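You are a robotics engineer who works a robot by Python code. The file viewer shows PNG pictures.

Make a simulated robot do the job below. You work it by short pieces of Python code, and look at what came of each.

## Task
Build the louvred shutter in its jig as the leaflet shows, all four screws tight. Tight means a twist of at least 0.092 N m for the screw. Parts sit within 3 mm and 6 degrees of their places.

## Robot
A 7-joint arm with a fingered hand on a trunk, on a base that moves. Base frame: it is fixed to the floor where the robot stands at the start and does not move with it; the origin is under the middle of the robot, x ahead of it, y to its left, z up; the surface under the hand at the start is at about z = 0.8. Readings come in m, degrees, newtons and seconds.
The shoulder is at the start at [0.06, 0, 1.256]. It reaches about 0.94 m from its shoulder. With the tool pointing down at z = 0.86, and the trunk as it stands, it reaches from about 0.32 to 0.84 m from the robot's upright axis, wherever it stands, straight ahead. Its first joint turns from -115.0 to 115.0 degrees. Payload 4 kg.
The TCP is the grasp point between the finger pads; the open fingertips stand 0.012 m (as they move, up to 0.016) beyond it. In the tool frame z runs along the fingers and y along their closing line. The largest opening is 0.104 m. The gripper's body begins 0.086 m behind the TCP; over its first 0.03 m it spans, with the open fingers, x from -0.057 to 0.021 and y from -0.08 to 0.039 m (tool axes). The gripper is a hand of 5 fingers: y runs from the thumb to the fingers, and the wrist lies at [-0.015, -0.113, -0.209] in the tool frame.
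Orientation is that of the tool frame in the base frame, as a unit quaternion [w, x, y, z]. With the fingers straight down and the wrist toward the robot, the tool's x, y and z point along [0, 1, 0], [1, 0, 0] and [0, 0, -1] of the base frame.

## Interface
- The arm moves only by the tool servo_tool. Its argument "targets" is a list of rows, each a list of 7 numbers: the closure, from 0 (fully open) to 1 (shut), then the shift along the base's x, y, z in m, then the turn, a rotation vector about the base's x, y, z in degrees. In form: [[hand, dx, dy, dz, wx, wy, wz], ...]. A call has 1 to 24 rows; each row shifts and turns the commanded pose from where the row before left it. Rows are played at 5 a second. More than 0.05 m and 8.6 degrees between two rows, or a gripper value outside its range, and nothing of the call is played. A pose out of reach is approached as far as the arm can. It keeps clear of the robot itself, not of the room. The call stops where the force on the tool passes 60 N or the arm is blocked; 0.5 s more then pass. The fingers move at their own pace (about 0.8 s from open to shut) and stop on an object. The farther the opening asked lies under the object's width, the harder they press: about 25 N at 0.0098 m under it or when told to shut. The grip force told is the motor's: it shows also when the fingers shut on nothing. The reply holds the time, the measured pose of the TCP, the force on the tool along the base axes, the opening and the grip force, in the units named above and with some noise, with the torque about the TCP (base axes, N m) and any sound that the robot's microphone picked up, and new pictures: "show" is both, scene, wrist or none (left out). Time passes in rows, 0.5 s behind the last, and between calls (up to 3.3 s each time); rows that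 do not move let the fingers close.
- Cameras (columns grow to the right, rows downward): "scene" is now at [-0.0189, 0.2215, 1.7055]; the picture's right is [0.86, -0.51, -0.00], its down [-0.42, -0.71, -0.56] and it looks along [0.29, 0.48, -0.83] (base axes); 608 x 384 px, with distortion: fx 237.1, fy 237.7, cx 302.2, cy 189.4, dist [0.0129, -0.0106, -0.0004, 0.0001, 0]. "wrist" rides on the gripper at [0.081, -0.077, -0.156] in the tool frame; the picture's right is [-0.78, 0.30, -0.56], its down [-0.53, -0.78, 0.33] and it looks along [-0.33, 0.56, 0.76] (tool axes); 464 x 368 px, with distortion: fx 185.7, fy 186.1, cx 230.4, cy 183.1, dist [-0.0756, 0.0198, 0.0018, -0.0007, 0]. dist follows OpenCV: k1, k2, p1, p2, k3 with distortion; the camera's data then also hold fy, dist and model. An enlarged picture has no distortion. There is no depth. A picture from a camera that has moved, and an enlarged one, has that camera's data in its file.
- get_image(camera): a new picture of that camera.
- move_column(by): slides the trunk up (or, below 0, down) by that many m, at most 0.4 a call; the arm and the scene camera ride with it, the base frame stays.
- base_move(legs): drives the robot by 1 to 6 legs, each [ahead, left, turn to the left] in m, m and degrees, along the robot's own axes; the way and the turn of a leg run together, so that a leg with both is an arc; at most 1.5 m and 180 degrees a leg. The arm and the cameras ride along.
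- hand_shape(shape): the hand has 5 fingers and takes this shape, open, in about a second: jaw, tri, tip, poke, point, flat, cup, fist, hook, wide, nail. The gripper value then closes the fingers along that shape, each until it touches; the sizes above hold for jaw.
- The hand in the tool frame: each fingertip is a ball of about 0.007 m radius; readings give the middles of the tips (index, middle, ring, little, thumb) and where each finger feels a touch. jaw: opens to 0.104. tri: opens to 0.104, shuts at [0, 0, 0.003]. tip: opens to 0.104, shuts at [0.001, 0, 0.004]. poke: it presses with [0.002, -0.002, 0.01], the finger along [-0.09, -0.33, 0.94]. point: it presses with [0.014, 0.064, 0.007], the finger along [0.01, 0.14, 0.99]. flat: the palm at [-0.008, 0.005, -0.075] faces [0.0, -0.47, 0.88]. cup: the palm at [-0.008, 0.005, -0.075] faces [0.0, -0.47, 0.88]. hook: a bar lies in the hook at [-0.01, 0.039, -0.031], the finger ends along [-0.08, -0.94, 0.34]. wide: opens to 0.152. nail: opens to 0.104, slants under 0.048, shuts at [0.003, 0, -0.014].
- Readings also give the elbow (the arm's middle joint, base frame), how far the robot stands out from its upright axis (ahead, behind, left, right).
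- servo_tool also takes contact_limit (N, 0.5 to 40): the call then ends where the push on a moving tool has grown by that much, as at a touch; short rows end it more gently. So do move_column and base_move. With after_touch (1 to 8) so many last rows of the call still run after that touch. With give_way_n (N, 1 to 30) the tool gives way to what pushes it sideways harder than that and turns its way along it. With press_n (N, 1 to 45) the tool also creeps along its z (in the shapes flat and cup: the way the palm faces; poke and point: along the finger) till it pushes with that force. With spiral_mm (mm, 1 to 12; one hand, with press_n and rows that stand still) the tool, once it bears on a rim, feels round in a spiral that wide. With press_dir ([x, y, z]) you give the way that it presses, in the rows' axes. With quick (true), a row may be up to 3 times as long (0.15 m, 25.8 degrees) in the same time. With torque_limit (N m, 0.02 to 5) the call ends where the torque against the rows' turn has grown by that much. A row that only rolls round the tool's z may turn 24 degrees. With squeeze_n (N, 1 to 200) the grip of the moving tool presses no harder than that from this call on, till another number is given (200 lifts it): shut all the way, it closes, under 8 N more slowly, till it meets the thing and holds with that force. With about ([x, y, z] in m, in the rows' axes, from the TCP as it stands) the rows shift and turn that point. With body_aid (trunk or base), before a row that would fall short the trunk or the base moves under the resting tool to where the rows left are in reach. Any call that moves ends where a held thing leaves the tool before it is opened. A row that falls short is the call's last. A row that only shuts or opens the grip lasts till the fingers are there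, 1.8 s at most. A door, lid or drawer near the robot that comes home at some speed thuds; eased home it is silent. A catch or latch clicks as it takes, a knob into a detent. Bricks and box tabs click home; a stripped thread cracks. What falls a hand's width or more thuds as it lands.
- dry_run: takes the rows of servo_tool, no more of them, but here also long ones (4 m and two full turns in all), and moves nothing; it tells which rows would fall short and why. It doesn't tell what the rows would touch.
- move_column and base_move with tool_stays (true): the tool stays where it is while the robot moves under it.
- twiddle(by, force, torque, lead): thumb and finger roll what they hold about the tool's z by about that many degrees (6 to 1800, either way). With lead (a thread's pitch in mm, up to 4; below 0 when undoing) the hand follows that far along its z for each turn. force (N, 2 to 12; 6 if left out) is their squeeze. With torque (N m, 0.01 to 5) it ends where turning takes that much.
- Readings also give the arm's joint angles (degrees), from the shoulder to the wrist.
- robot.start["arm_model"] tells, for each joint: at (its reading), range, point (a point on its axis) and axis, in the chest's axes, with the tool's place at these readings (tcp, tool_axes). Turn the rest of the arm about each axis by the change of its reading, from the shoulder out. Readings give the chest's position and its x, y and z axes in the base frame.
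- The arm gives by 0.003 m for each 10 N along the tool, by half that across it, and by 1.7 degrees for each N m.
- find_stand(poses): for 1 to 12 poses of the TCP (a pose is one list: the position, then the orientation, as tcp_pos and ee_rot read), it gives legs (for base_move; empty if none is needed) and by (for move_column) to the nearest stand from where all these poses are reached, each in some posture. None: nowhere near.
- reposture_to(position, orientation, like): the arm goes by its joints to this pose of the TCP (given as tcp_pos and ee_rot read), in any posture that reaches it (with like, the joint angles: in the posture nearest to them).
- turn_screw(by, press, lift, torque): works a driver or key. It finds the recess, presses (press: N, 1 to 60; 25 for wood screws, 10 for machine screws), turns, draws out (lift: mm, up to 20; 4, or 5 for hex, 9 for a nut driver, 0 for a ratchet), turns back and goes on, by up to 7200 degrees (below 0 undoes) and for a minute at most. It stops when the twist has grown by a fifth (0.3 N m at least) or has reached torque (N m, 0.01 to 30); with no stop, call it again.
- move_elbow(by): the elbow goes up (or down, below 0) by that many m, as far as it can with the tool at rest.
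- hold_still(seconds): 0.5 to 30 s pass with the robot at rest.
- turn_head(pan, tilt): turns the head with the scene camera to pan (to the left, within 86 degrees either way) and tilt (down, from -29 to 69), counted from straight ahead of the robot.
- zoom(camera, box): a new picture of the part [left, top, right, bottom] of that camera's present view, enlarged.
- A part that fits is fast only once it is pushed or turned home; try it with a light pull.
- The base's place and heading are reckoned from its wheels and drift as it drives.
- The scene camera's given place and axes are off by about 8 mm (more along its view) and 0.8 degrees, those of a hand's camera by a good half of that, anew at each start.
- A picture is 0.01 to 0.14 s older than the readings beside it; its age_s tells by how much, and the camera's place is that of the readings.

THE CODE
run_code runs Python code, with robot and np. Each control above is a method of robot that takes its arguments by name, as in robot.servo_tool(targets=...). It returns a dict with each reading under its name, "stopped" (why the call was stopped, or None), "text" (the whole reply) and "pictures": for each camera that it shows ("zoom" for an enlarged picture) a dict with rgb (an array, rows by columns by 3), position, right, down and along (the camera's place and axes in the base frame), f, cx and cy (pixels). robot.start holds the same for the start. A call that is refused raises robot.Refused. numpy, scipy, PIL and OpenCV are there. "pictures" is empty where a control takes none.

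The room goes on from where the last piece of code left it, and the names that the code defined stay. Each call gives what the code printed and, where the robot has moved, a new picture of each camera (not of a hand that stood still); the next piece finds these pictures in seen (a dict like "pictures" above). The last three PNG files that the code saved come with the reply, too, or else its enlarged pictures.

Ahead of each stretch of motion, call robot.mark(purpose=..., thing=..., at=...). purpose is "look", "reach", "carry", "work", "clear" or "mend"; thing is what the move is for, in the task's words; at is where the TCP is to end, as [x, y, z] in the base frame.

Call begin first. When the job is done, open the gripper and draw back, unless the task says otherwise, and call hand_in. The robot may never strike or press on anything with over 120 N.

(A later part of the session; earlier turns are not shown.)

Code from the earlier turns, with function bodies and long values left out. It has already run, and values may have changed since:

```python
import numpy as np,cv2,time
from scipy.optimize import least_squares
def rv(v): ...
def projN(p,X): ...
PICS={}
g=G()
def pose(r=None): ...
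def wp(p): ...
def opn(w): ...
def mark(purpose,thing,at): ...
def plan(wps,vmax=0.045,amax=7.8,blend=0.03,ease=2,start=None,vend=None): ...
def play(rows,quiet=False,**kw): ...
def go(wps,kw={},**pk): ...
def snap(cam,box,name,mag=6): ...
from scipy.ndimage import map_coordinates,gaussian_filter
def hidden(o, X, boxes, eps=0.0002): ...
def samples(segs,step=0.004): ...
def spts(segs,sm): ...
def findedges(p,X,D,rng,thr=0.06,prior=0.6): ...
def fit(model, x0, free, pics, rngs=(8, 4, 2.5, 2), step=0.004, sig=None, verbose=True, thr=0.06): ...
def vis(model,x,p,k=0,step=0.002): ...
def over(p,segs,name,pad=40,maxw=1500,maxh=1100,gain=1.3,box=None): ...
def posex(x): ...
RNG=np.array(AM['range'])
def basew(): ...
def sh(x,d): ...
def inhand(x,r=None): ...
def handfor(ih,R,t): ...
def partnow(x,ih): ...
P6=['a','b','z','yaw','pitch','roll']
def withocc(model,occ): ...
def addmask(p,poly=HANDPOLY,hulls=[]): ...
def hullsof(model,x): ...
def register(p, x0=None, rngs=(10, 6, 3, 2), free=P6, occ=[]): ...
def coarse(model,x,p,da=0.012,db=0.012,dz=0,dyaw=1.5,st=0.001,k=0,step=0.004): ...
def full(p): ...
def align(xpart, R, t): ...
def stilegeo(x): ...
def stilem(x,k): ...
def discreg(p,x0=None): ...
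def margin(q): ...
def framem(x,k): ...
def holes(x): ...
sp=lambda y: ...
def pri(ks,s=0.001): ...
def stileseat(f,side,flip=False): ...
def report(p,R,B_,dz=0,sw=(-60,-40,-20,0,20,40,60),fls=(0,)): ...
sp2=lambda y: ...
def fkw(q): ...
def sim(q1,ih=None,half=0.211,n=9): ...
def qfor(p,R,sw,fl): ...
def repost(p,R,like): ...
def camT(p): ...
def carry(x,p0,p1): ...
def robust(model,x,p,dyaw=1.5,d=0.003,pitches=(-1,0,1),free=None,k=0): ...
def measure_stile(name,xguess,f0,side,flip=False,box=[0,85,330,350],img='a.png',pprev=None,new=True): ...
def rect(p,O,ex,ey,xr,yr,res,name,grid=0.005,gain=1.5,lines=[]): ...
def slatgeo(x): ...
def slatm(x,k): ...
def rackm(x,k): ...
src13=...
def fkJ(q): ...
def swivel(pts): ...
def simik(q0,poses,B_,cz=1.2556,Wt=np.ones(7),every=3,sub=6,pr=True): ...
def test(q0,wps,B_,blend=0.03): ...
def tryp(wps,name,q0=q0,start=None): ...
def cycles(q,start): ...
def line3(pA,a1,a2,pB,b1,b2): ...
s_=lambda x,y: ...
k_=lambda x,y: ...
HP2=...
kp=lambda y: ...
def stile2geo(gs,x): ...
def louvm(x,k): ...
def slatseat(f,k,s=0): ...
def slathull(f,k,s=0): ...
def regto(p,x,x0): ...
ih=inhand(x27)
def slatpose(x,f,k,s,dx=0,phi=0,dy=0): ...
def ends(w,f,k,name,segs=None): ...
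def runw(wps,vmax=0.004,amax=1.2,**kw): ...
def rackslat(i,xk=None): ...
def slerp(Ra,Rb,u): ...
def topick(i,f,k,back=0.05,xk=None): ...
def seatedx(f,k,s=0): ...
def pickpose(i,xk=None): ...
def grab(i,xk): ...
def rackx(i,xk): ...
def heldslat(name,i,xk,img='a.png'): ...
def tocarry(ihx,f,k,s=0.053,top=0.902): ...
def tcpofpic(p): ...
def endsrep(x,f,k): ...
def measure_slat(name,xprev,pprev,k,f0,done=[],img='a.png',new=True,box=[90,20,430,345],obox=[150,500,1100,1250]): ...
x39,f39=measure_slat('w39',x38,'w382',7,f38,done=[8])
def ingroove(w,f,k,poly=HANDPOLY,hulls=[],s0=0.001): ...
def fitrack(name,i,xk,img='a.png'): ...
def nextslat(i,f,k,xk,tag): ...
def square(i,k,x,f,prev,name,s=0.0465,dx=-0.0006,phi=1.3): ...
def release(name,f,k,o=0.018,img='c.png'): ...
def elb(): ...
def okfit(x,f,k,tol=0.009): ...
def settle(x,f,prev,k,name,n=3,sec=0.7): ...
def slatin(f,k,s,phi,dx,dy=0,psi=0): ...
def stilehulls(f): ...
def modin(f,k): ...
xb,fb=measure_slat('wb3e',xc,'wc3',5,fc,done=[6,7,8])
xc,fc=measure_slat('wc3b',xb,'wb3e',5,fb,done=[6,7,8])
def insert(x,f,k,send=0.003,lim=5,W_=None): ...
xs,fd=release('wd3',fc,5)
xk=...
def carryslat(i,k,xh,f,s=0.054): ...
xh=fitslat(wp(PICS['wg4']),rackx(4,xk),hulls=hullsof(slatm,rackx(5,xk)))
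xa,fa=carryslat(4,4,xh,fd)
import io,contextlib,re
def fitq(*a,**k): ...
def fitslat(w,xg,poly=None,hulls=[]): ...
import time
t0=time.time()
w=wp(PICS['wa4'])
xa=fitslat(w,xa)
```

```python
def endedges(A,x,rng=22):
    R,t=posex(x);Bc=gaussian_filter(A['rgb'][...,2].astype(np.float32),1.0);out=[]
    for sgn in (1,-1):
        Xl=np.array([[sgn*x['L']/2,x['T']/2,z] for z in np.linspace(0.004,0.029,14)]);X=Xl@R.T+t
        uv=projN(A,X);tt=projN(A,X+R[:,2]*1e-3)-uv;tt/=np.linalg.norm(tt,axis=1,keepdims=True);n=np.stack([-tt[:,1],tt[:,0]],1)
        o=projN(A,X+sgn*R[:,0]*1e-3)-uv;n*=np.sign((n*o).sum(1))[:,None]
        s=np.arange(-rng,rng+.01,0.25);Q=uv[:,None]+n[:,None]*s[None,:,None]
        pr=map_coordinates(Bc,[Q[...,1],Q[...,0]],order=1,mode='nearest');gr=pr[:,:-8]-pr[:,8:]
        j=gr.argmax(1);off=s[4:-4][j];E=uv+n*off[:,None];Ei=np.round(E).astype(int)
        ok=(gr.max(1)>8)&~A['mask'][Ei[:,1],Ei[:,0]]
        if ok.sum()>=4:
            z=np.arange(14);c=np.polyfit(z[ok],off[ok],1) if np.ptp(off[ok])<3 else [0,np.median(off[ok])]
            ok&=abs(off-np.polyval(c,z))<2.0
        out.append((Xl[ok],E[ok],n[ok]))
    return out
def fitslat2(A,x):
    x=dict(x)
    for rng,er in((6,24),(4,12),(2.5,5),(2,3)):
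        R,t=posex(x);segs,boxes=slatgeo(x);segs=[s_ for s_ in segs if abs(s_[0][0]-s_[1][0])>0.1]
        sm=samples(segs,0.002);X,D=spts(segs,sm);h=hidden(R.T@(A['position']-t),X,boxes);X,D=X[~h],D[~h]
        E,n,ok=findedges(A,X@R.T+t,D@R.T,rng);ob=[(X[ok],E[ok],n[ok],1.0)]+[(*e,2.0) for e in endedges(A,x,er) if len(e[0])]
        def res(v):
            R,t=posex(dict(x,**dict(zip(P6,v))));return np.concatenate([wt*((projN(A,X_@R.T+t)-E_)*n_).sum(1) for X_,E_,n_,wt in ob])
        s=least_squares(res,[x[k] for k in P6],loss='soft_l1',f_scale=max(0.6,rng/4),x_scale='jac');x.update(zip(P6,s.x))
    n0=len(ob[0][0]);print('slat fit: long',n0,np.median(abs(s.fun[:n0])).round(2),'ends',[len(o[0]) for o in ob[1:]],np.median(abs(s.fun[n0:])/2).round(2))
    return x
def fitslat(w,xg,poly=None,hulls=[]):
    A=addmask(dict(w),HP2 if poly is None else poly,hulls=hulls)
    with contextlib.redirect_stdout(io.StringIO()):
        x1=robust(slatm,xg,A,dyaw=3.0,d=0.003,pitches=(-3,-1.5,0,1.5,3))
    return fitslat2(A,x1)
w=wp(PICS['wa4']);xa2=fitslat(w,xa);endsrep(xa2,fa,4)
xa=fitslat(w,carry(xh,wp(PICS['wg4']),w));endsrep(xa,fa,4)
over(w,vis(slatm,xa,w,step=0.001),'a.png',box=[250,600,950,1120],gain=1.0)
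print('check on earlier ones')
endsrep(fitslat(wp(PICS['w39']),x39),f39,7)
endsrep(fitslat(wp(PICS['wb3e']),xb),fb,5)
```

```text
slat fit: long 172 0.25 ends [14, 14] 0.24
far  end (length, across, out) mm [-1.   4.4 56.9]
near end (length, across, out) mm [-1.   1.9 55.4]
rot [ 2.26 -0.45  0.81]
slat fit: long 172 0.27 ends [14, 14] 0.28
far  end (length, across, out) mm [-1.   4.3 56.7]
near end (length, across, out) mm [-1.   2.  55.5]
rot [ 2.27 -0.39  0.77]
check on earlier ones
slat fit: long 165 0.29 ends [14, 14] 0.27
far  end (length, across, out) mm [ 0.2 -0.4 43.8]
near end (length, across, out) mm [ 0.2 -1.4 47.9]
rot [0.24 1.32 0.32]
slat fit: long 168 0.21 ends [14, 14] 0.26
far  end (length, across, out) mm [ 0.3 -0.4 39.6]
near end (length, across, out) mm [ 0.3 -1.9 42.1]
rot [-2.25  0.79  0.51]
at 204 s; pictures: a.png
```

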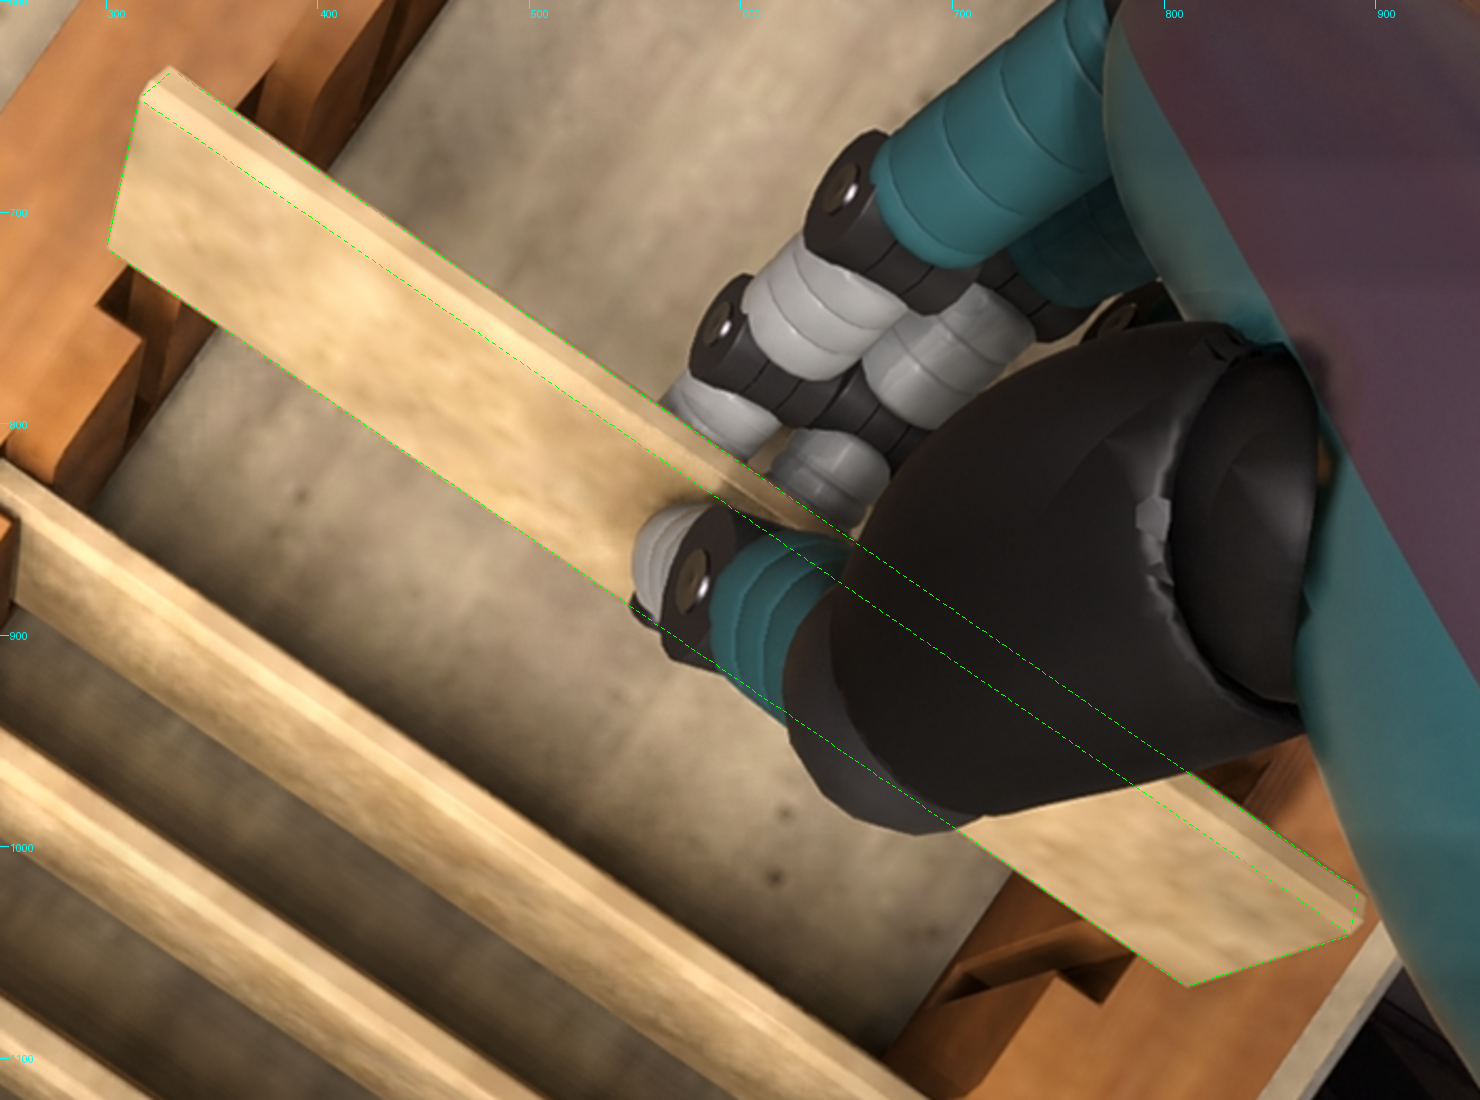

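```python
def square(i,k,x,f,prev,name,s=0.0475,dx=-0.0006,phi=2.0,dy=-0.0005):
    wp1=slatpose(x,f,k,s,dx,phi,dy)
    mark('carry','slat',wp1[0])
    r=runw([wp1],vmax=0.004,amax=1.6)
    x,f=measure_slat(name,x,prev,k,f,done=list(range(k+1,9)))
    ends(wp(PICS[name]),f,k,'b.png');return x,f
xb,fb=square(4,4,xa,fa,'wa4','wb4')
```

```text
t 204.8 p [0.4748 0.3408 0.8741] y [ 0.176 -0.836 -0.52 ] z [ 0.203  0.548 -0.812] F [ 0.5 -0.2 -0.6] M [-0.01 -0.   -0.01] open 0.0002 grip 25.0 q [42.2, 58.5, 7.5, 108.3, -18.6, -1.3, 68.1] | stop: None | touch: [[0.0058, 0.0027, 0.0038], [-0.011, 0.0003, 0.0029], [-0.0269, -0.003, 0.0004], -, [-0.0011, -0.0036, 0.0021]] ; joints allow a turn about the tool's z of: [160.0, -360.0]
short by mm [ 0.5 -0.4 -0.9]
slat fit: long 170 0.31 ends [14, 14] 0.2
n [398] med 0.11 in 0.96 a=0.4704(0.0000) b=0.3773(0.0000) z=0.8143(0.0001) yaw=-0.3924(0.0103) pitch=-0.2304(0.0431) roll=-0.2285(0.0236) sep=0.1962(0.0001) sdb=-0.0006(0.0001)
far  end (length, across, out) mm [-1.4  0.  45.3]
near end (length, across, out) mm [-1.3 -1.9 49.6]
rot [0.04 1.41 0.63]
in hand [-10.3  -5.5  23.4] [ 3.6 -2.5 -0.8]
at 205 s; pictures: scene, wrist, a.png, b.png
```

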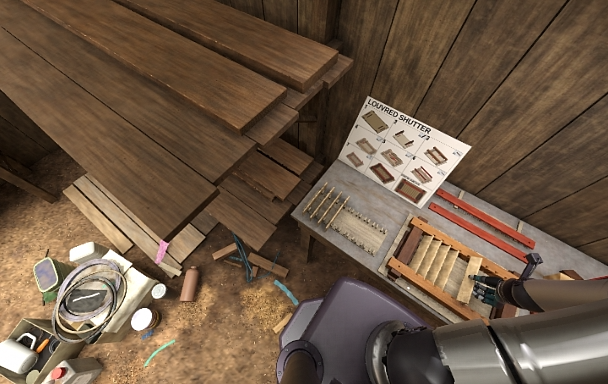

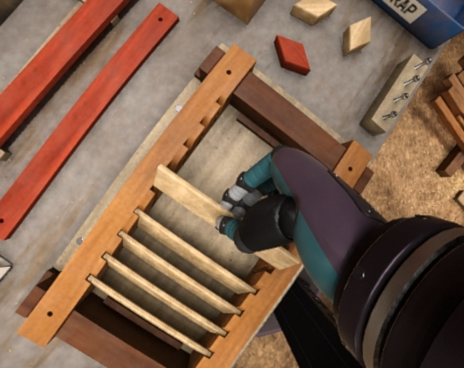

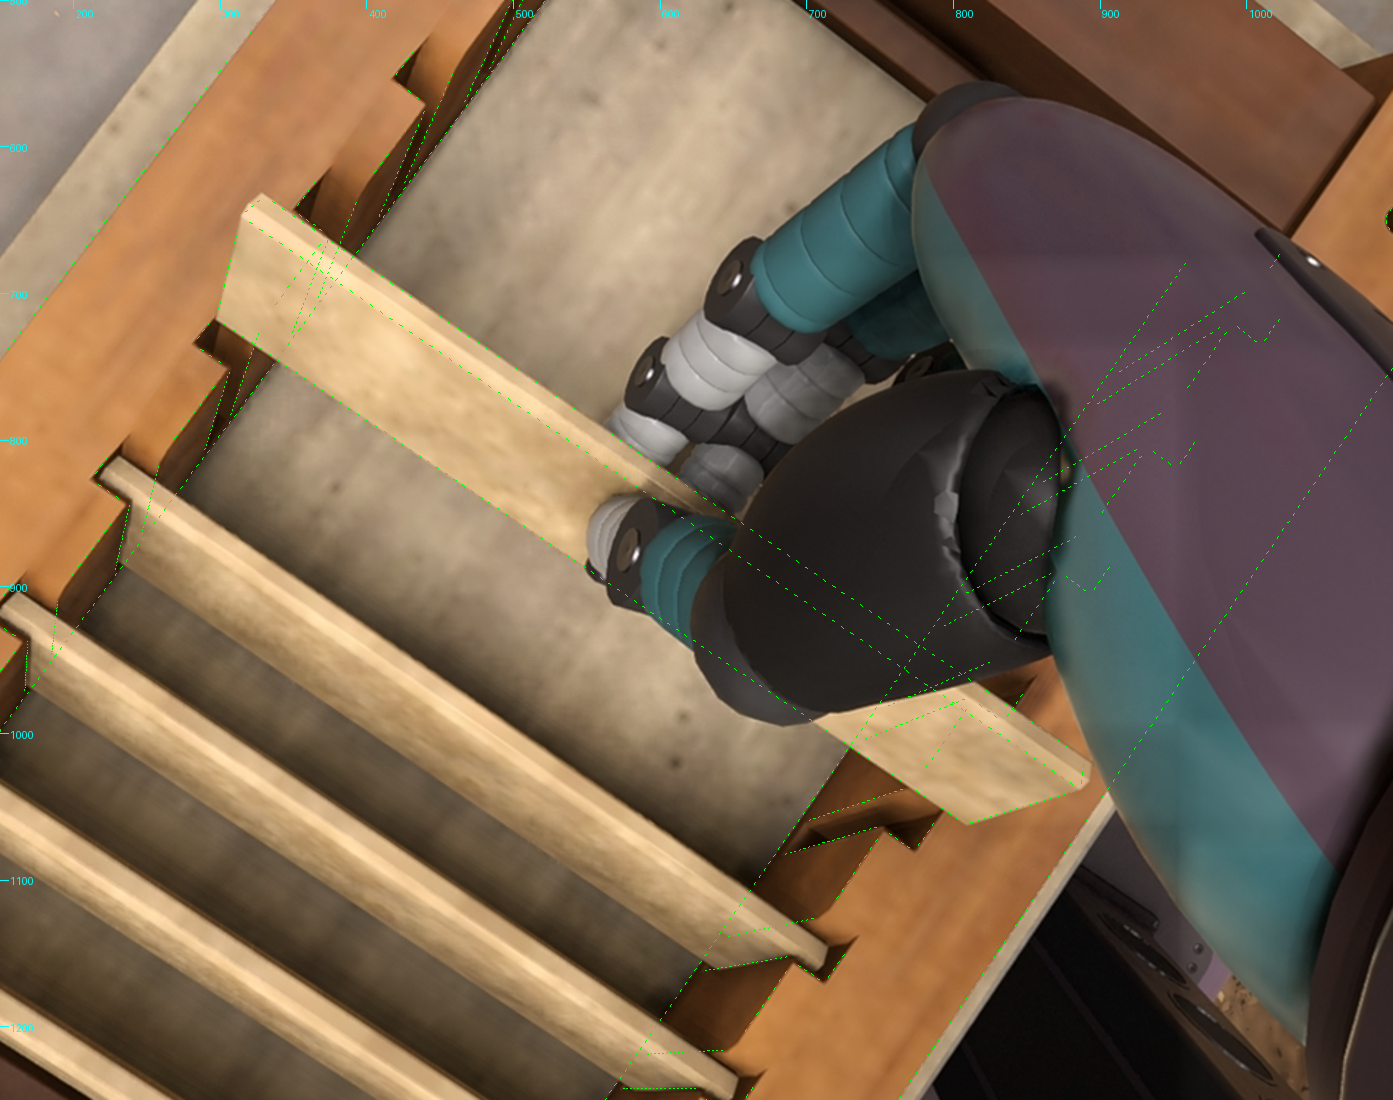

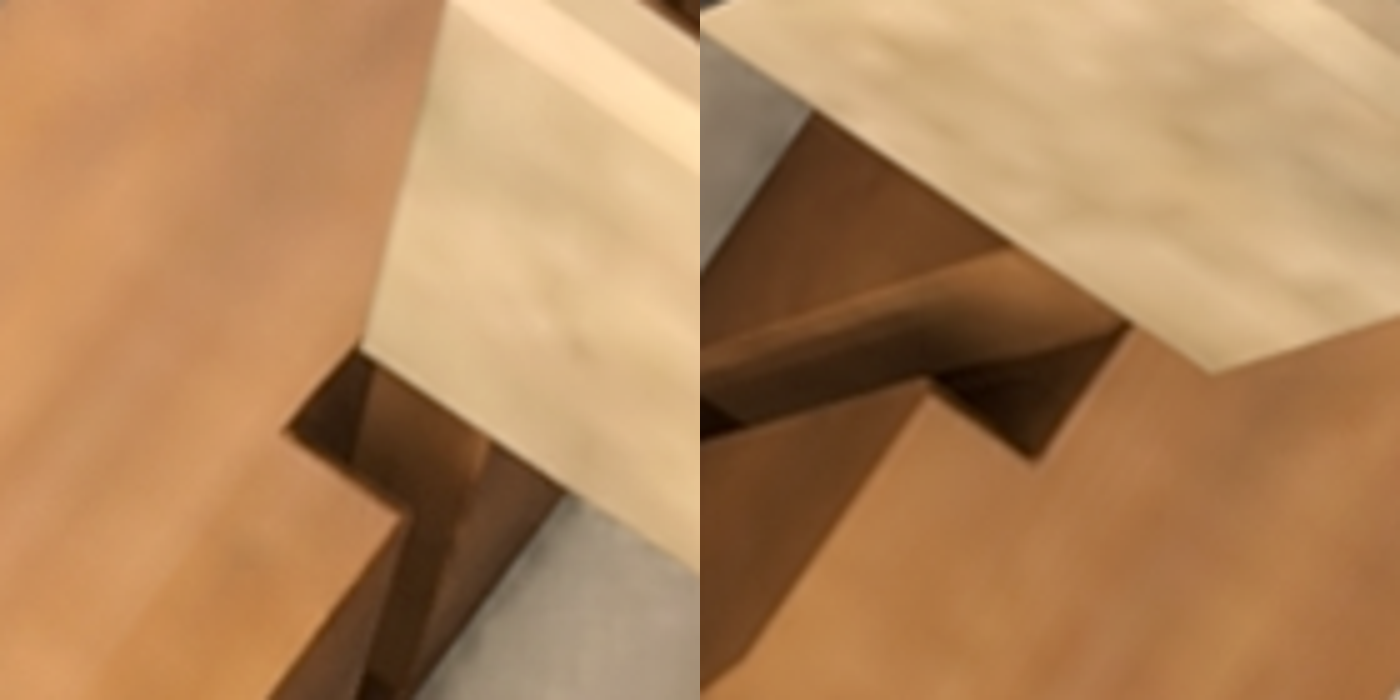

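```python
def modin(f,k):
    return lambda x,kk: slatm(slatin(f,k,x['s'],x['phi'],x['dx'],x['dy'],x['psi']),kk)
def fitframe(w,f,k,hl=[],poly=HP2):
    A=addmask(dict(w),poly,hulls=hl+[slathull(f,j) for j in range(k+1,9)])
    f=coarse(louvm,f,A,0.004,0.004,dz=0.003,dyaw=0.5,step=0.006);return fit(louvm,f,P6,[A],rngs=(4,2,2))
def enter(i,k,x,f,prev):
    r=insert(x,f,k,W_=[(0.0435,-0.0007,2.3,-0.0007),(0.0405,-0.0005,2.3,-0.0007),(0.040,0.0008,2.0,-0.0007),(0.036,0.0009,1.0,-0.0006),(0.033,0.0005,0.3,0)])
    nm='we%d'%i;w=wp(snap('wrist',[90,20,430,345],nm,mag=4));xg=carry(x,wp(PICS[prev]),w)
    x2=fitslat(w,xg);f2=fitframe(w,f,k,hullsof(slatm,x2));endsrep(x2,f2,k)
    over(w,vis(slatm,x2,w,step=0.001),'a.png',box=[250,600,950,1120],gain=1.0)
    Rs,ts=slatseat(f2,k);R,t=posex(x2);e=[1000*Rs.T@(t+R@[s*0.0878,0,0]-ts) for s in(1,-1)]
    ok=(not r['stopped']) and max(e[0][2],e[1][2])<38 and max(abs(e[0][1]),abs(e[1][1]))<2.2
    print('entered',ok);return ok,x2,f2
ok,xe,fe=enter(4,4,xb,fb,'wb4')
if ok:
    r=insert(xe,fe,4,W_=[(0.028,0.0004,0,0),(0.004,0.0004,0,0)],lim=6)
```

```text
t 206.4 p [0.4745 0.351  0.8634] y [ 0.163 -0.84  -0.518] z [ 0.223  0.543 -0.81 ] F [ 0.  -0.2 -1. ] M [ 0.01 -0.03 -0.03] open 0.0 grip 25.1 q [39.5, 59.9, 5.8, 109.0, -16.8, -4.5, 69.4] | stop: None | touch: [[0.0064, 0.0027, 0.0035], [-0.0108, -0.0002, 0.0029], [-0.0267, -0.0026, -0.0003], -, [-0.0008, -0.0042, 0.0032]] ; joints allow a turn about the tool's z of: [160.0, -360.0]
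short by mm (slat axes) [-1.9  0.1 -0.4] F [ 0.  -0.8 -0.6]
slat fit: long 171 0.32 ends [14, 14] 0.21
n [415] med 0.13 in 0.97 a=0.4711(0.0000) b=0.3780(0.0000) z=0.8153(0.0000) yaw=-0.3317(0.0087) pitch=-0.3077(0.0308) roll=-0.1798(0.0182)
far  end (length, across, out) mm [ 0.2  0.2 34.1]
near end (length, across, out) mm [ 0.2 -0.2 32.9]
rot [-0.61 -0.4   0.13]
entered True
t 208.3 p [0.4764 0.3701 0.8414] y [ 0.161 -0.837 -0.524] z [ 0.218  0.548 -0.808] F [ 0.4 -0.2 -0.7] M [ 0.    0.01 -0.07] open 0.0 grip 24.9 q [35.9, 63.4, 4.4, 108.4, -14.7, -7.2, 70.2] | stop: None | touch: [[0.0059, 0.0025, 0.0039], [-0.0101, 0.0003, 0.0032], [-0.0272, -0.0035, 0.0002], -, [-0.0013, -0.005, 0.0018]] ; joints allow a turn about the tool's z of: [160.0, -360.0]
short by mm (slat axes) [1.3 0.9 0.3] F [ 0.4 -0.6 -0.4]
at 208 s; pictures: scene, wrist, a.png
```

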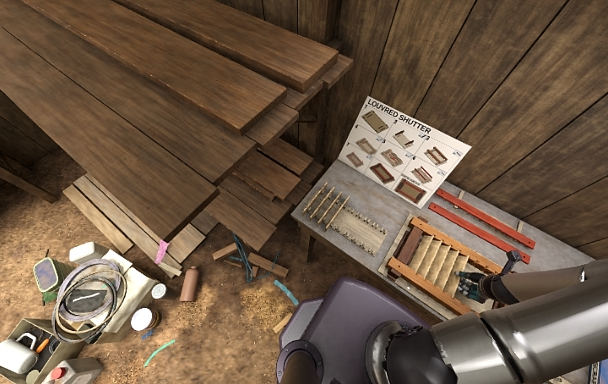

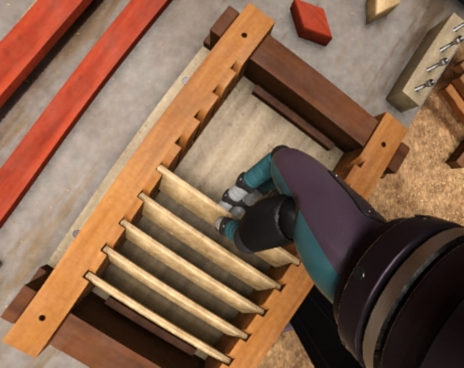

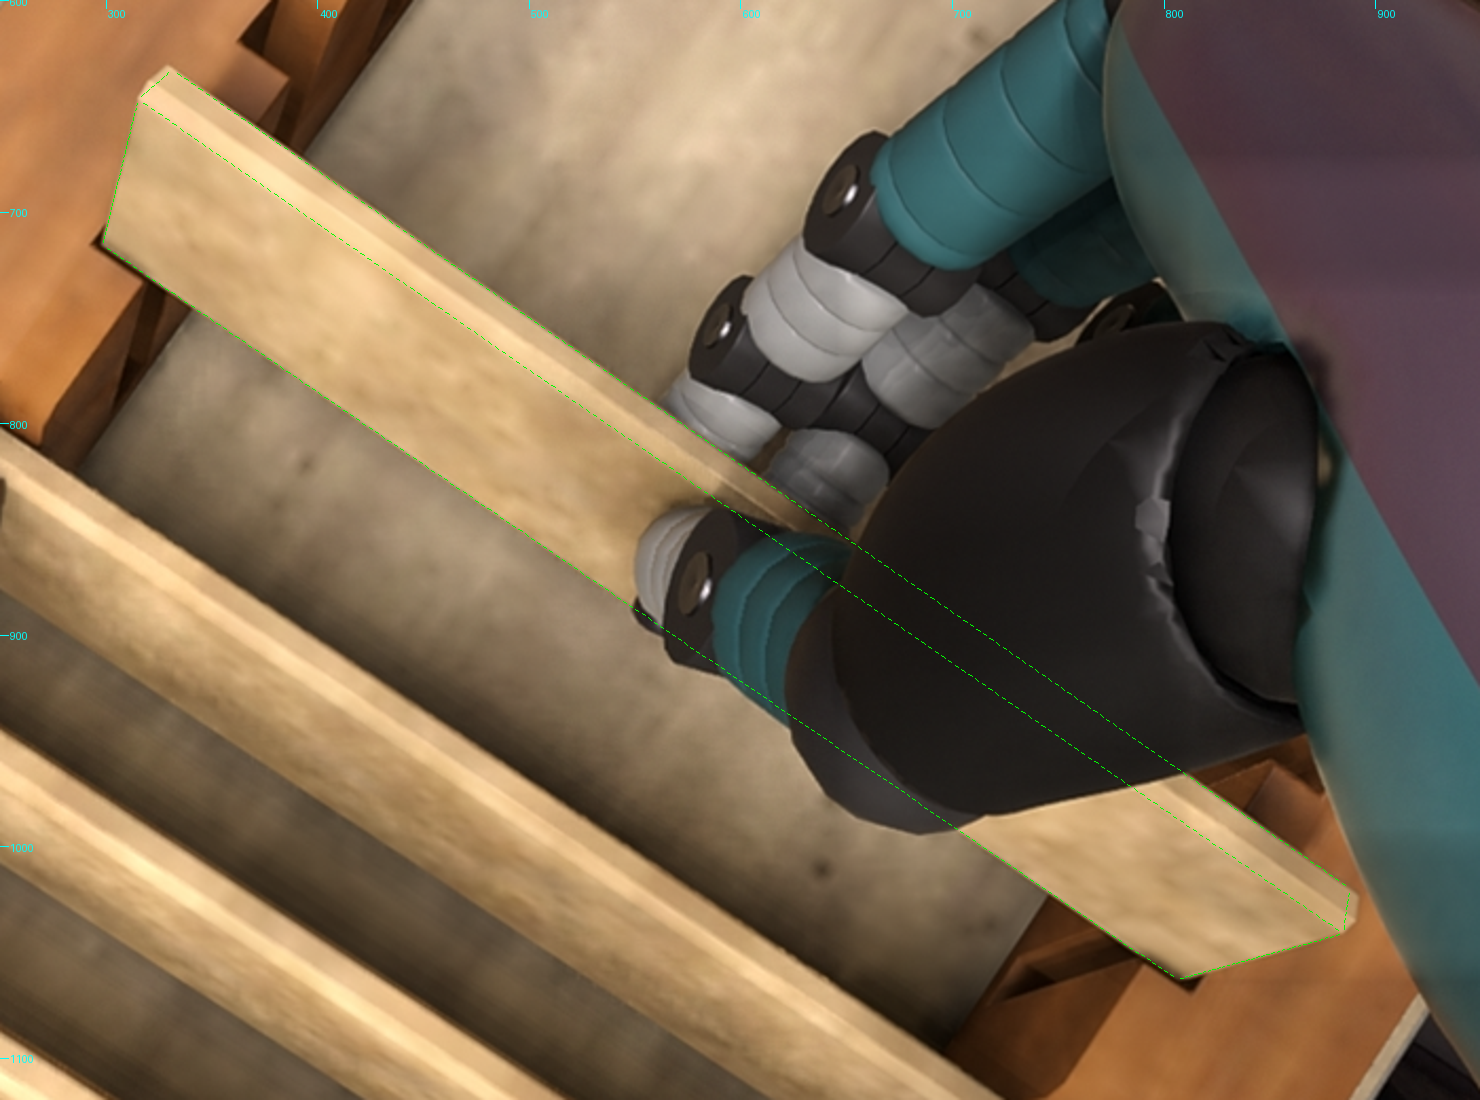

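```python
xs,fd=release('wd4',fe,4)
print(src13)
```

```text
t 209.7 p [0.4764 0.3707 0.8413] y [ 0.162 -0.836 -0.524] z [ 0.216  0.548 -0.808] F [-0.5  0.4 -0.4] M [0.   0.03 0.05] open 0.0176 grip 0.1 q [35.9, 63.4, 4.4, 108.4, -14.7, -7.2, 70.1] | stop: None | mean force: [-0.03, -0.36, -0.39] ; joints allow a turn about the tool's z of: [160.0, -360.0]
n [383] med 0.16 in 0.95 a=0.4717(0.0000) b=0.3781(0.0000) z=0.8143(0.0000) yaw=-0.3470(0.0089) pitch=-0.2118(0.0358) roll=-0.1964(0.0165)
groove 4 far/near out mm 0.2 0.3

(wps, name, q0=[-11.9, 97.7, -57.0, 49.0, -138.2, -86.0, -25.3], start=None)
at 210 s; pictures: scene, wrist, c.png
```

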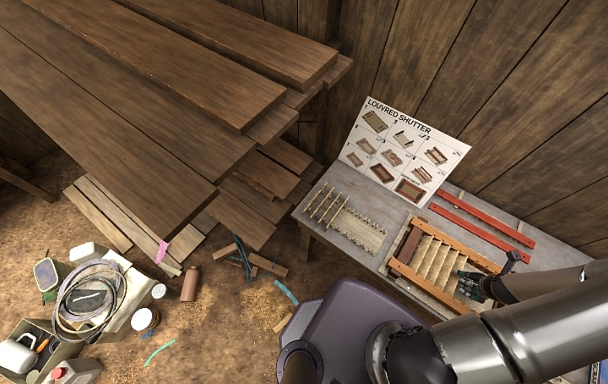

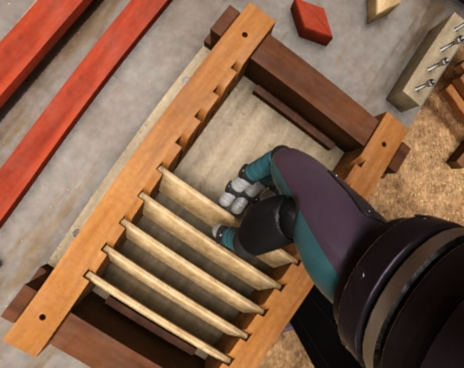

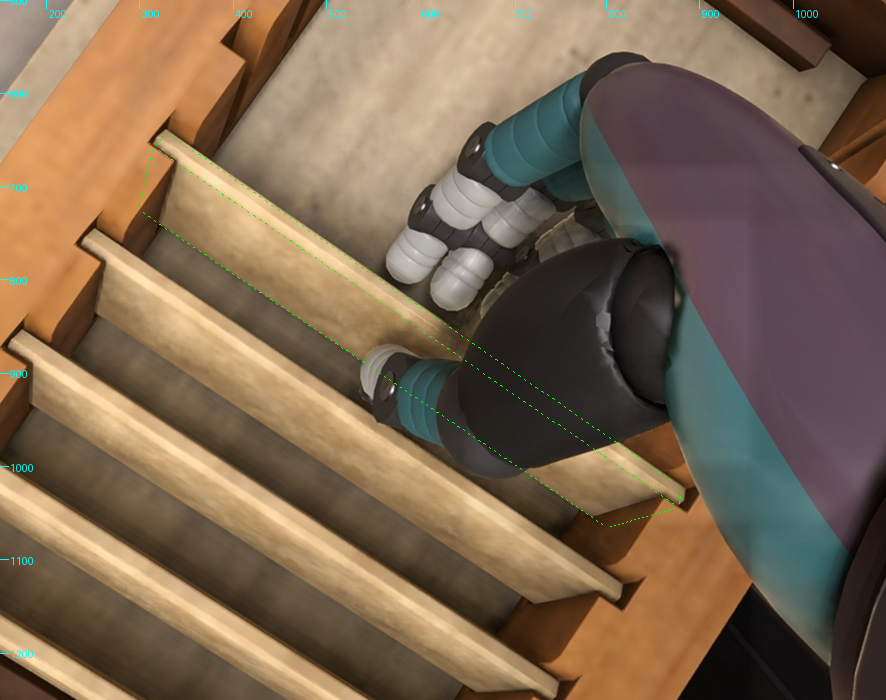

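```python
def poses_of(wps,start):
    rows=plan(wps,start=start,blend=0.02);p,R=start;out=[]
    for r_ in rows:
        p=p+g.Rw@np.array(r_[1:4]);R=rv(g.Rw@np.array(r_[4:7]))@R;out.append((p,R))
    return out
def shelfd(P):
    def d(p,b0,z0,z1): return np.hypot(np.maximum(b0-p[:,1],0),np.maximum(np.maximum(z0-p[:,2],p[:,2]-z1),0))
    return np.minimum(d(P,1.045,1.19,1.30),d(P,1.145,1.123,1.3))
def clear(out):
    m=[9,9]
    for q,sw,err,pts in out:
        u=np.linspace(0,1,12)[:,None]
        m[0]=min(m[0],shelfd(pts[1]+(pts[3]-pts[1])*u).min());m[1]=min(m[1],shelfd(pts[3]+(pts[5]-pts[3])*u).min())
    return np.round(m,3)
def topick_s(i,f,k,p,R,hi=0.045,back=0.05):
    pK,RK_=pickpose(i,xk);Rs,ts=slatseat(f,k);o=opn(0.022)
    p1=p+Rs[:,2]*back;pm=0.5*(p1+pK);pm[2]=0.895
    return [(p1,R,o),(pm,slerp(R,RK_,0.55),o),(pK+[0,-0.003,hi],RK_,o),(pK+[0,0,0.02],RK_,o),(pK,RK_,o)]
ihm=(ih[0]@rv([2.2,-1.5,-1.8]),np.array([-0.009,-0.0045,0.024]))
B_=basew();print(B_)
for cz in (1.2556,1.16,1.10):
    q=np.array(g.last['joint angles']);st=pose();print('cz',cz)
    for i in range(5,9):
        k=8-i
        wps=topick_s(i,fd,k+1,*st,hi=0.035);o1=simik(q,poses_of(wps,st),B_,cz=cz,pr=False);q=o1[-1][0];st=wps[-1][:2]
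        p,R=st;Rs,ts=slatseat(fd,k,0.054);pT,RT=handfor(ihm,Rs,ts);p2=p+[0.005,-0.06,0];p2[2]=0.89
        wps=[(p+[0,0,0.026],R),(p2,slerp(R,RT,0.12)),(pT+Rs[:,2]*0.012+[0,0.02,0.012],RT),(pT,RT),(pT-Rs[:,2]*0.05,RT)]
        o2=simik(q,poses_of(wps,st),B_,cz=cz,pr=False);
        print(i,'pick',q.round(0),'elbow',o1[-1][3][3].round(2),'clear',clear(o1),clear(o2),'| ins',o2[-1][0].round(0),'elbow',o2[-1][3][3].round(2),'err',round(max(o[2] for o in o1+o2),1))
        q=o2[-1][0];st=wps[-1][:2]
print(RNG)
```

```text
(np.float64(0.0236679584408434), np.float64(0.5430542585628461), np.float64(0.1999999999999993))
cz 1.2556
5 pick [-89.  93. -52.  76.  30.  58. 130.] elbow [0.09 0.89 1.24] clear [0.154 0.127] [0.154 0.128] | ins [ 44.  65.   9. 105. -20.  -5.  69.] elbow [0.31 0.32 1.4 ] err 0.3
6 pick [-88.  95. -55.  68.  32.  65. 132.] elbow [0.09 0.89 1.23] clear [0.154 0.11 ] [0.154 0.113] | ins [ 50.  66.  11. 101. -20.  -1.  63.] elbow [0.29 0.3  1.4 ] err 0.3
7 pick [-87.  97. -57.  59.  33.  71. 135.] elbow [0.1  0.89 1.21] clear [0.154 0.094] [0.154 0.097] | ins [ 55.  67.  14.  97. -18.   3.  56.] elbow [0.27 0.28 1.39] err 0.3
8 pick [-84. 100. -60.  48.  34.  78. 138.] elbow [0.12 0.88 1.2 ] clear [0.154 0.083] [0.154 0.085] | ins [ 59.  69.  15.  92. -15.   7.  50.] elbow [0.25 0.26 1.38] err 0.4
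cz 1.16
5 pick [-86.  74. -45.  84.  11.  58. 136.] elbow [0.11 0.88 1.26] clear [0.168 0.133] [0.17  0.133] | ins [ 49.  50.  14. 111. -18.   5.  66.] elbow [0.26 0.34 1.39] err 0.5
6 pick [-86.  78. -47.  77.  14.  65. 135.] elbow [0.1  0.88 1.24] clear [0.162 0.114] [0.165 0.115] | ins [ 53.  51.  16. 108. -14.   8.  58.] elbow [0.25 0.32 1.38] err 0.3
7 pick [-86.  81. -50.  68.  17.  71. 136.] elbow [0.1  0.89 1.21] clear [0.158 0.096] [0.16 0.1 ] | ins [ 57.  53.  16. 103.  -9.  11.  51.] elbow [0.24 0.31 1.37] err 0.2
8 pick [-85.  85. -52.  58.  20.  78. 136.] elbow [0.11 0.89 1.19] clear [0.156 0.085] [0.157 0.087] | ins [59. 54. 16. 99. -4. 15. 43.] elbow [0.23 0.3  1.36] err 0.2
cz 1.1
5 pick [-72.  57. -23.  87. -18.  64. 152.] elbow [0.17 0.82 1.29] clear [0.223 0.147] [0.229 0.147] | ins [ 51.  40.  17. 113. -11.  12.  61.] elbow [0.22 0.37 1.37] err 1.3
6 pick [-78.  63. -31.  80.  -8.  68. 146.] elbow [0.15 0.85 1.26] clear [0.199 0.122] [0.204 0.123] | ins [ 54.  42.  16. 110.  -4.  15.  50.] elbow [0.22 0.35 1.36] err 0.2
7 pick [-81.  68. -37.  71.  -0.  73. 142.] elbow [0.13 0.86 1.23] clear [0.182 0.101] [0.185 0.105] | ins [ 55.  43.  14. 105.   4.  18.  41.] elbow [0.22 0.35 1.36] err 0.2
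8 pick [-83.  74. -43.  61.   7.  79. 139.] elbow [0.12 0.88 1.2 ] clear [0.17  0.088] [0.172 0.09 ] | ins [ 55.  45.  10. 101.  11.  21.  32.] elbow [0.23 0.34 1.35] err 0.2
[[-112.  112.]
 [ -18.  155.]
 [-147.  147.]
 [   2.  152.]
 [-164.  164.]
 [-115.  115.]
 [-172.  172.]]
at 210 s; pictures: none, as the robot has not moved
```

```python
def topick(i,f,k,back=0.05,xk=None,hi=0.036):
    pK,RK_=pickpose(i,xk);p,R=pose();Rs,ts=slatseat(f,k);o=opn(0.022)
    p1=p+Rs[:,2]*back
    pm=0.5*(p1+pK);pm[2]=0.897
    return [(p1,R,o),(pm,slerp(R,RK_,0.55),o),(pK+[0,-0.004,hi],RK_,o),(pK+[0,0,0.02],RK_,o)]
def tocarry(ihx,f,k,s=0.053,top=0.902):
    p,R=pose();Rs,ts=slatseat(f,k,s);pT,RT=handfor(ihx,Rs,ts)
    p1=p+[0,0,0.03]
    p2=np.array([p[0]+0.012,0.64,top]);p4=pT+Rs[:,2]*0.012+[0,0.02,0.012]
    u=(p[1]-0.64)/(p[1]-p4[1])
    return [(p1,R),(p2,slerp(R,RT,u)),(p4,RT),(pT,RT)]
def heldslat(name,i,xk,img='a.png'):
    w=wp(PICS[name]);A=addmask(dict(w),HP2,hulls=hullsof(slatm,rackx(i+1,xk)) if i<8 else [])
    x0=dict(rackx(i,xk),roll=2.0)
    x=fitq(slatm,x0,P6,[A],rngs=(10,6,3,2),step=0.0015,sig=dict(a=0.003,b=0.002,z=0.002,pitch=1,yaw=1))[0]
    if img: over(w,vis(slatm,x,w),img,box=[200,550,1000,1150],gain=1.2,maxw=900)
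    return x
if abs(xs['s'])<0.0015 and abs(xs['phi'])<1.0:
    xk,xh=nextslat(5,fd,4,xk,'');print('elbow',elb(),inhand(xh)[1])
```

```text
t 214.0 p [0.4385 0.8406 0.8551] y [ 0.153 -0.986  0.07 ] z [ 0.224 -0.035 -0.974] F [-0.4  0.6  0.2] M [-0.02  0.03 -0.01] open 0.022 grip 0.1 q [-90.3, 89.9, -53.1, 80.0, 30.5, 57.6, 128.7] | stop: None | joints allow a turn about the tool's z of: [80.0, -170.0]
n [371] med 0.47 in 0.93 a=0.4333(0.0001) b=0.6550(0.0000) z=0.8088(0.0001) yaw=-0.2659(0.0157)
to pick mm [ -0.3   0.1 -19.7]
t 215.3 p [0.4383 0.8405 0.8367] y [ 0.152 -0.985  0.085] z [ 0.22  -0.05  -0.974] F [-0.4 -0.6 -0.2] M [ 0.02  0.   -0.03] open 0.022 grip 0.0 q [-89.5, 92.6, -52.2, 77.2, 30.5, 58.0, 130.2] | stop: None | joints allow a turn about the tool's z of: [80.0, -150.0]
t 217.0 p [0.4382 0.8405 0.8364] y [ 0.154 -0.985  0.083] z [ 0.22  -0.048 -0.974] F [-0.3  0.3 -0.6] M [-0.02  0.02  0.01] open 0.002 grip 24.9 q [-89.5, 92.6, -52.2, 77.2, 30.6, 58.0, 130.2] | stop: None | mean force: [-0.04, 0.1, 0.16] ; touch: [[0.0078, 0.0052, 0.0029], [-0.0085, 0.0026, 0.0022], [-0.0266, -0.0005, -0.0011], -, [0.0, -0.0018, 0.0028]] ; joints allow a turn about the tool's z of: [80.0, -150.0]
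touch [[0.0078, 0.0052, 0.0029], [-0.0085, 0.0026, 0.0022], [-0.0266, -0.0005, -0.0011], None, [0.0, -0.0018, 0.0028]]
elbow [0.091 0.892 1.238] [-0.0083 -0.0045  0.024 ]
at 217 s; pictures: scene, wrist, a.png, b.png
```

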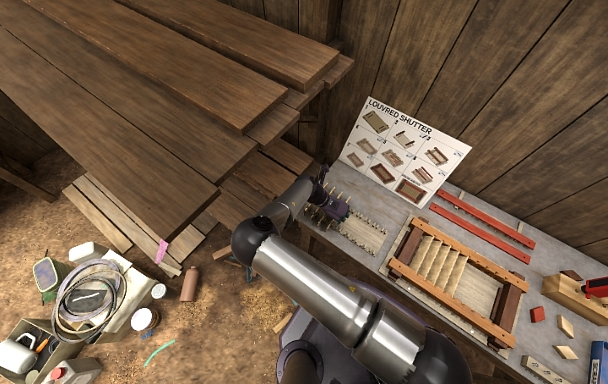

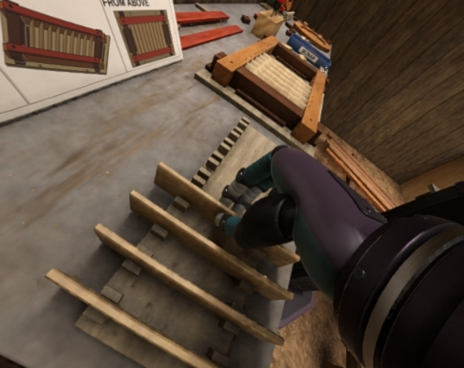

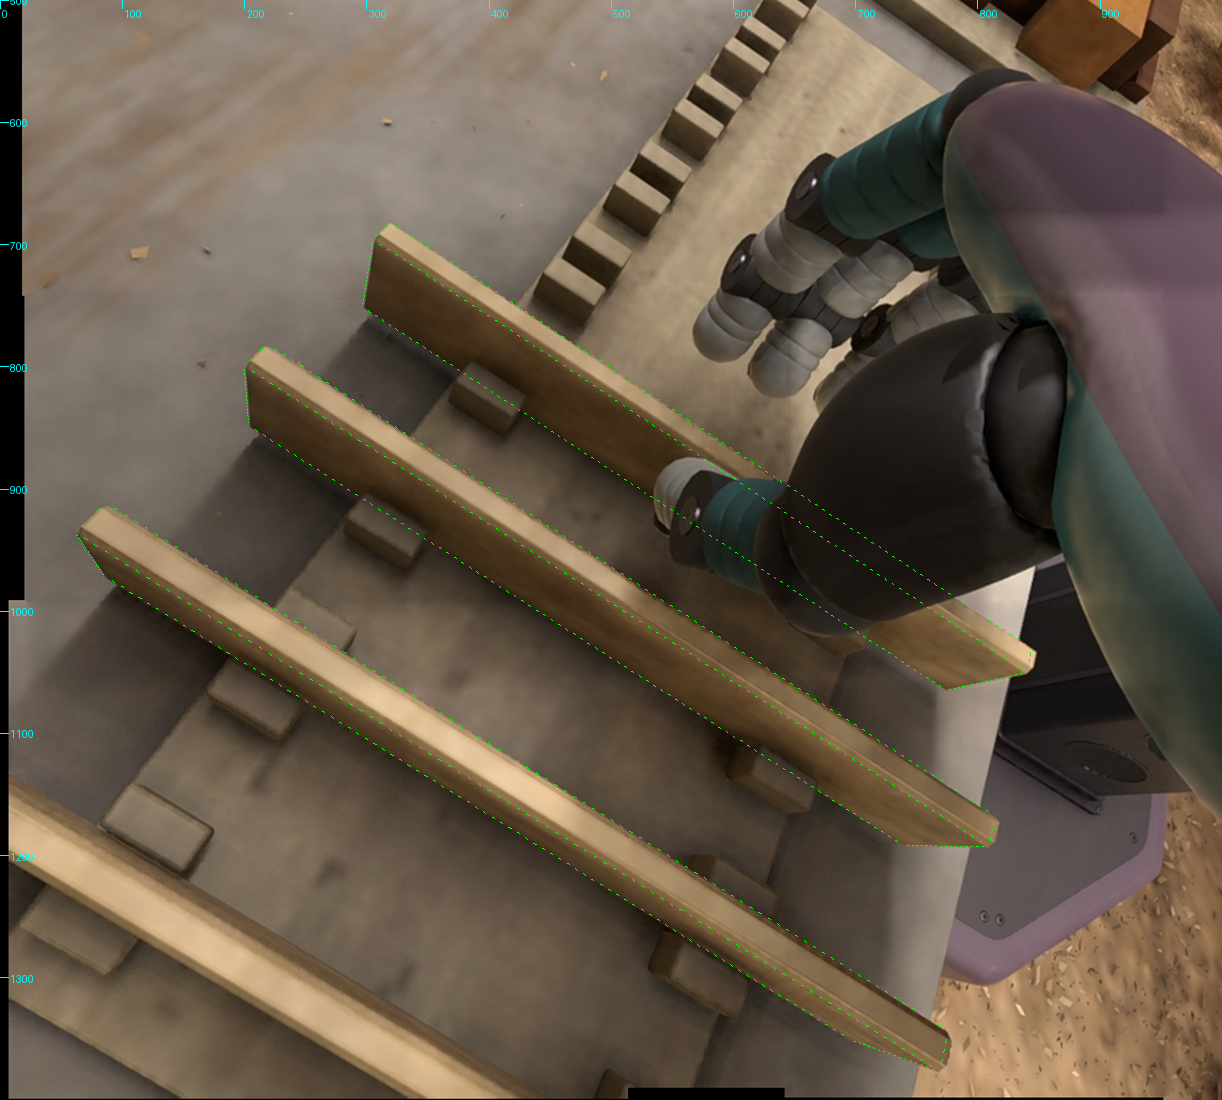

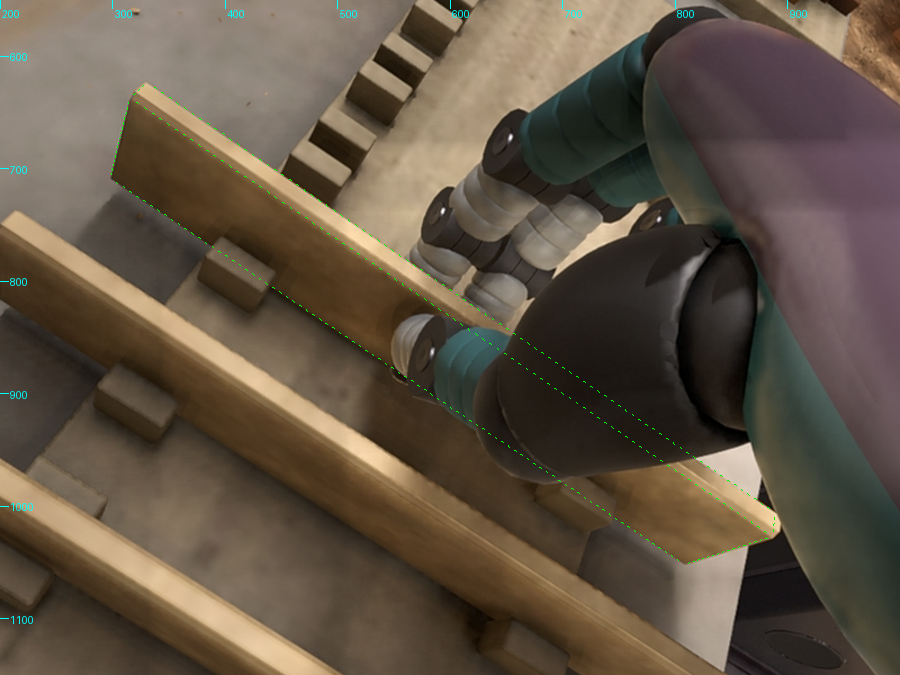

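```python
xa,fa=carryslat(5,3,xh,fd)
if okfit(xa,fa,3): xb,fb=square(5,3,xa,fa,'wa5','wb5')
```

```text
t 221.3 p [0.4725 0.3059 0.8797] y [ 0.185 -0.82  -0.542] z [ 0.246  0.572 -0.782] F [-0.6 -1.1 -0.8] M [-0.02  0.01  0.01] open 0.0014 grip 24.7 q [54.1, 60.2, 14.8, 105.1, -29.8, 1.9, 71.3] | stop: None | touch: [[0.0047, 0.006, 0.0042], [-0.0092, 0.001, 0.0027], [-0.026, -0.003, -0.0009], -, [-0.0009, -0.0018, 0.0021]] ; joints allow a turn about the tool's z of: [160.0, -40.0]
slat fit: long 168 0.22 ends [14, 14] 0.11
n [353] med 0.11 in 0.97 a=0.4710(0.0000) b=0.3783(0.0000) z=0.8144(0.0001) yaw=-0.3220(0.0130) pitch=-0.3544(0.0491) roll=-0.2409(0.0322) sep=0.1962(0.0001) sdb=-0.0006(0.0001)
far  end (length, across, out) mm [ 0.  -4.9 57.1]
near end (length, across, out) mm [ 0.2  1.8 51.9]
rot [-0.44 -1.67 -2.21]
in hand [-7.8 -2.9 23.6] [ 1.1 -3.1 -4.3]
t 222.4 p [0.4742 0.311  0.8746] y [ 0.228 -0.801 -0.553] z [ 0.191  0.594 -0.782] F [-0.3  0.3  1.1] M [-0.01 -0.06 -0.03] open 0.002 grip 25.3 q [55.2, 61.6, 17.0, 103.3, -31.6, 5.2, 68.6] | stop: None | touch: [[0.0038, 0.0065, 0.0026], [-0.0094, 0.0024, 0.0027], [-0.025, -0.0044, -0.0007], -, [-0.0013, -0.0021, 0.002]] ; joints allow a turn about the tool's z of: [160.0, -60.0]
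short by mm [ 0.7 -0.3 -0.2]
slat fit: long 110 0.86 ends [10, 14] 0.26
n [351] med 0.1 in 0.96 a=0.4722(0.0000) b=0.3795(0.0000) z=0.8141(0.0001) yaw=-0.3391(0.0126) pitch=-0.2994(0.0464) roll=-0.1890(0.0311) sep=0.1961(0.0001) sdb=-0.0006(0.0001)
far  end (length, across, out) mm [-2.6 -4.  45.2]
near end (length, across, out) mm [-2.4  4.5 44. ]
rot [ 0.17 -0.41 -2.78]
in hand [-9.5 -5.4 27.1] [ 1.3 -5.1 -7.2]
at 222 s; pictures: scene, wrist, a.png, b.png
```

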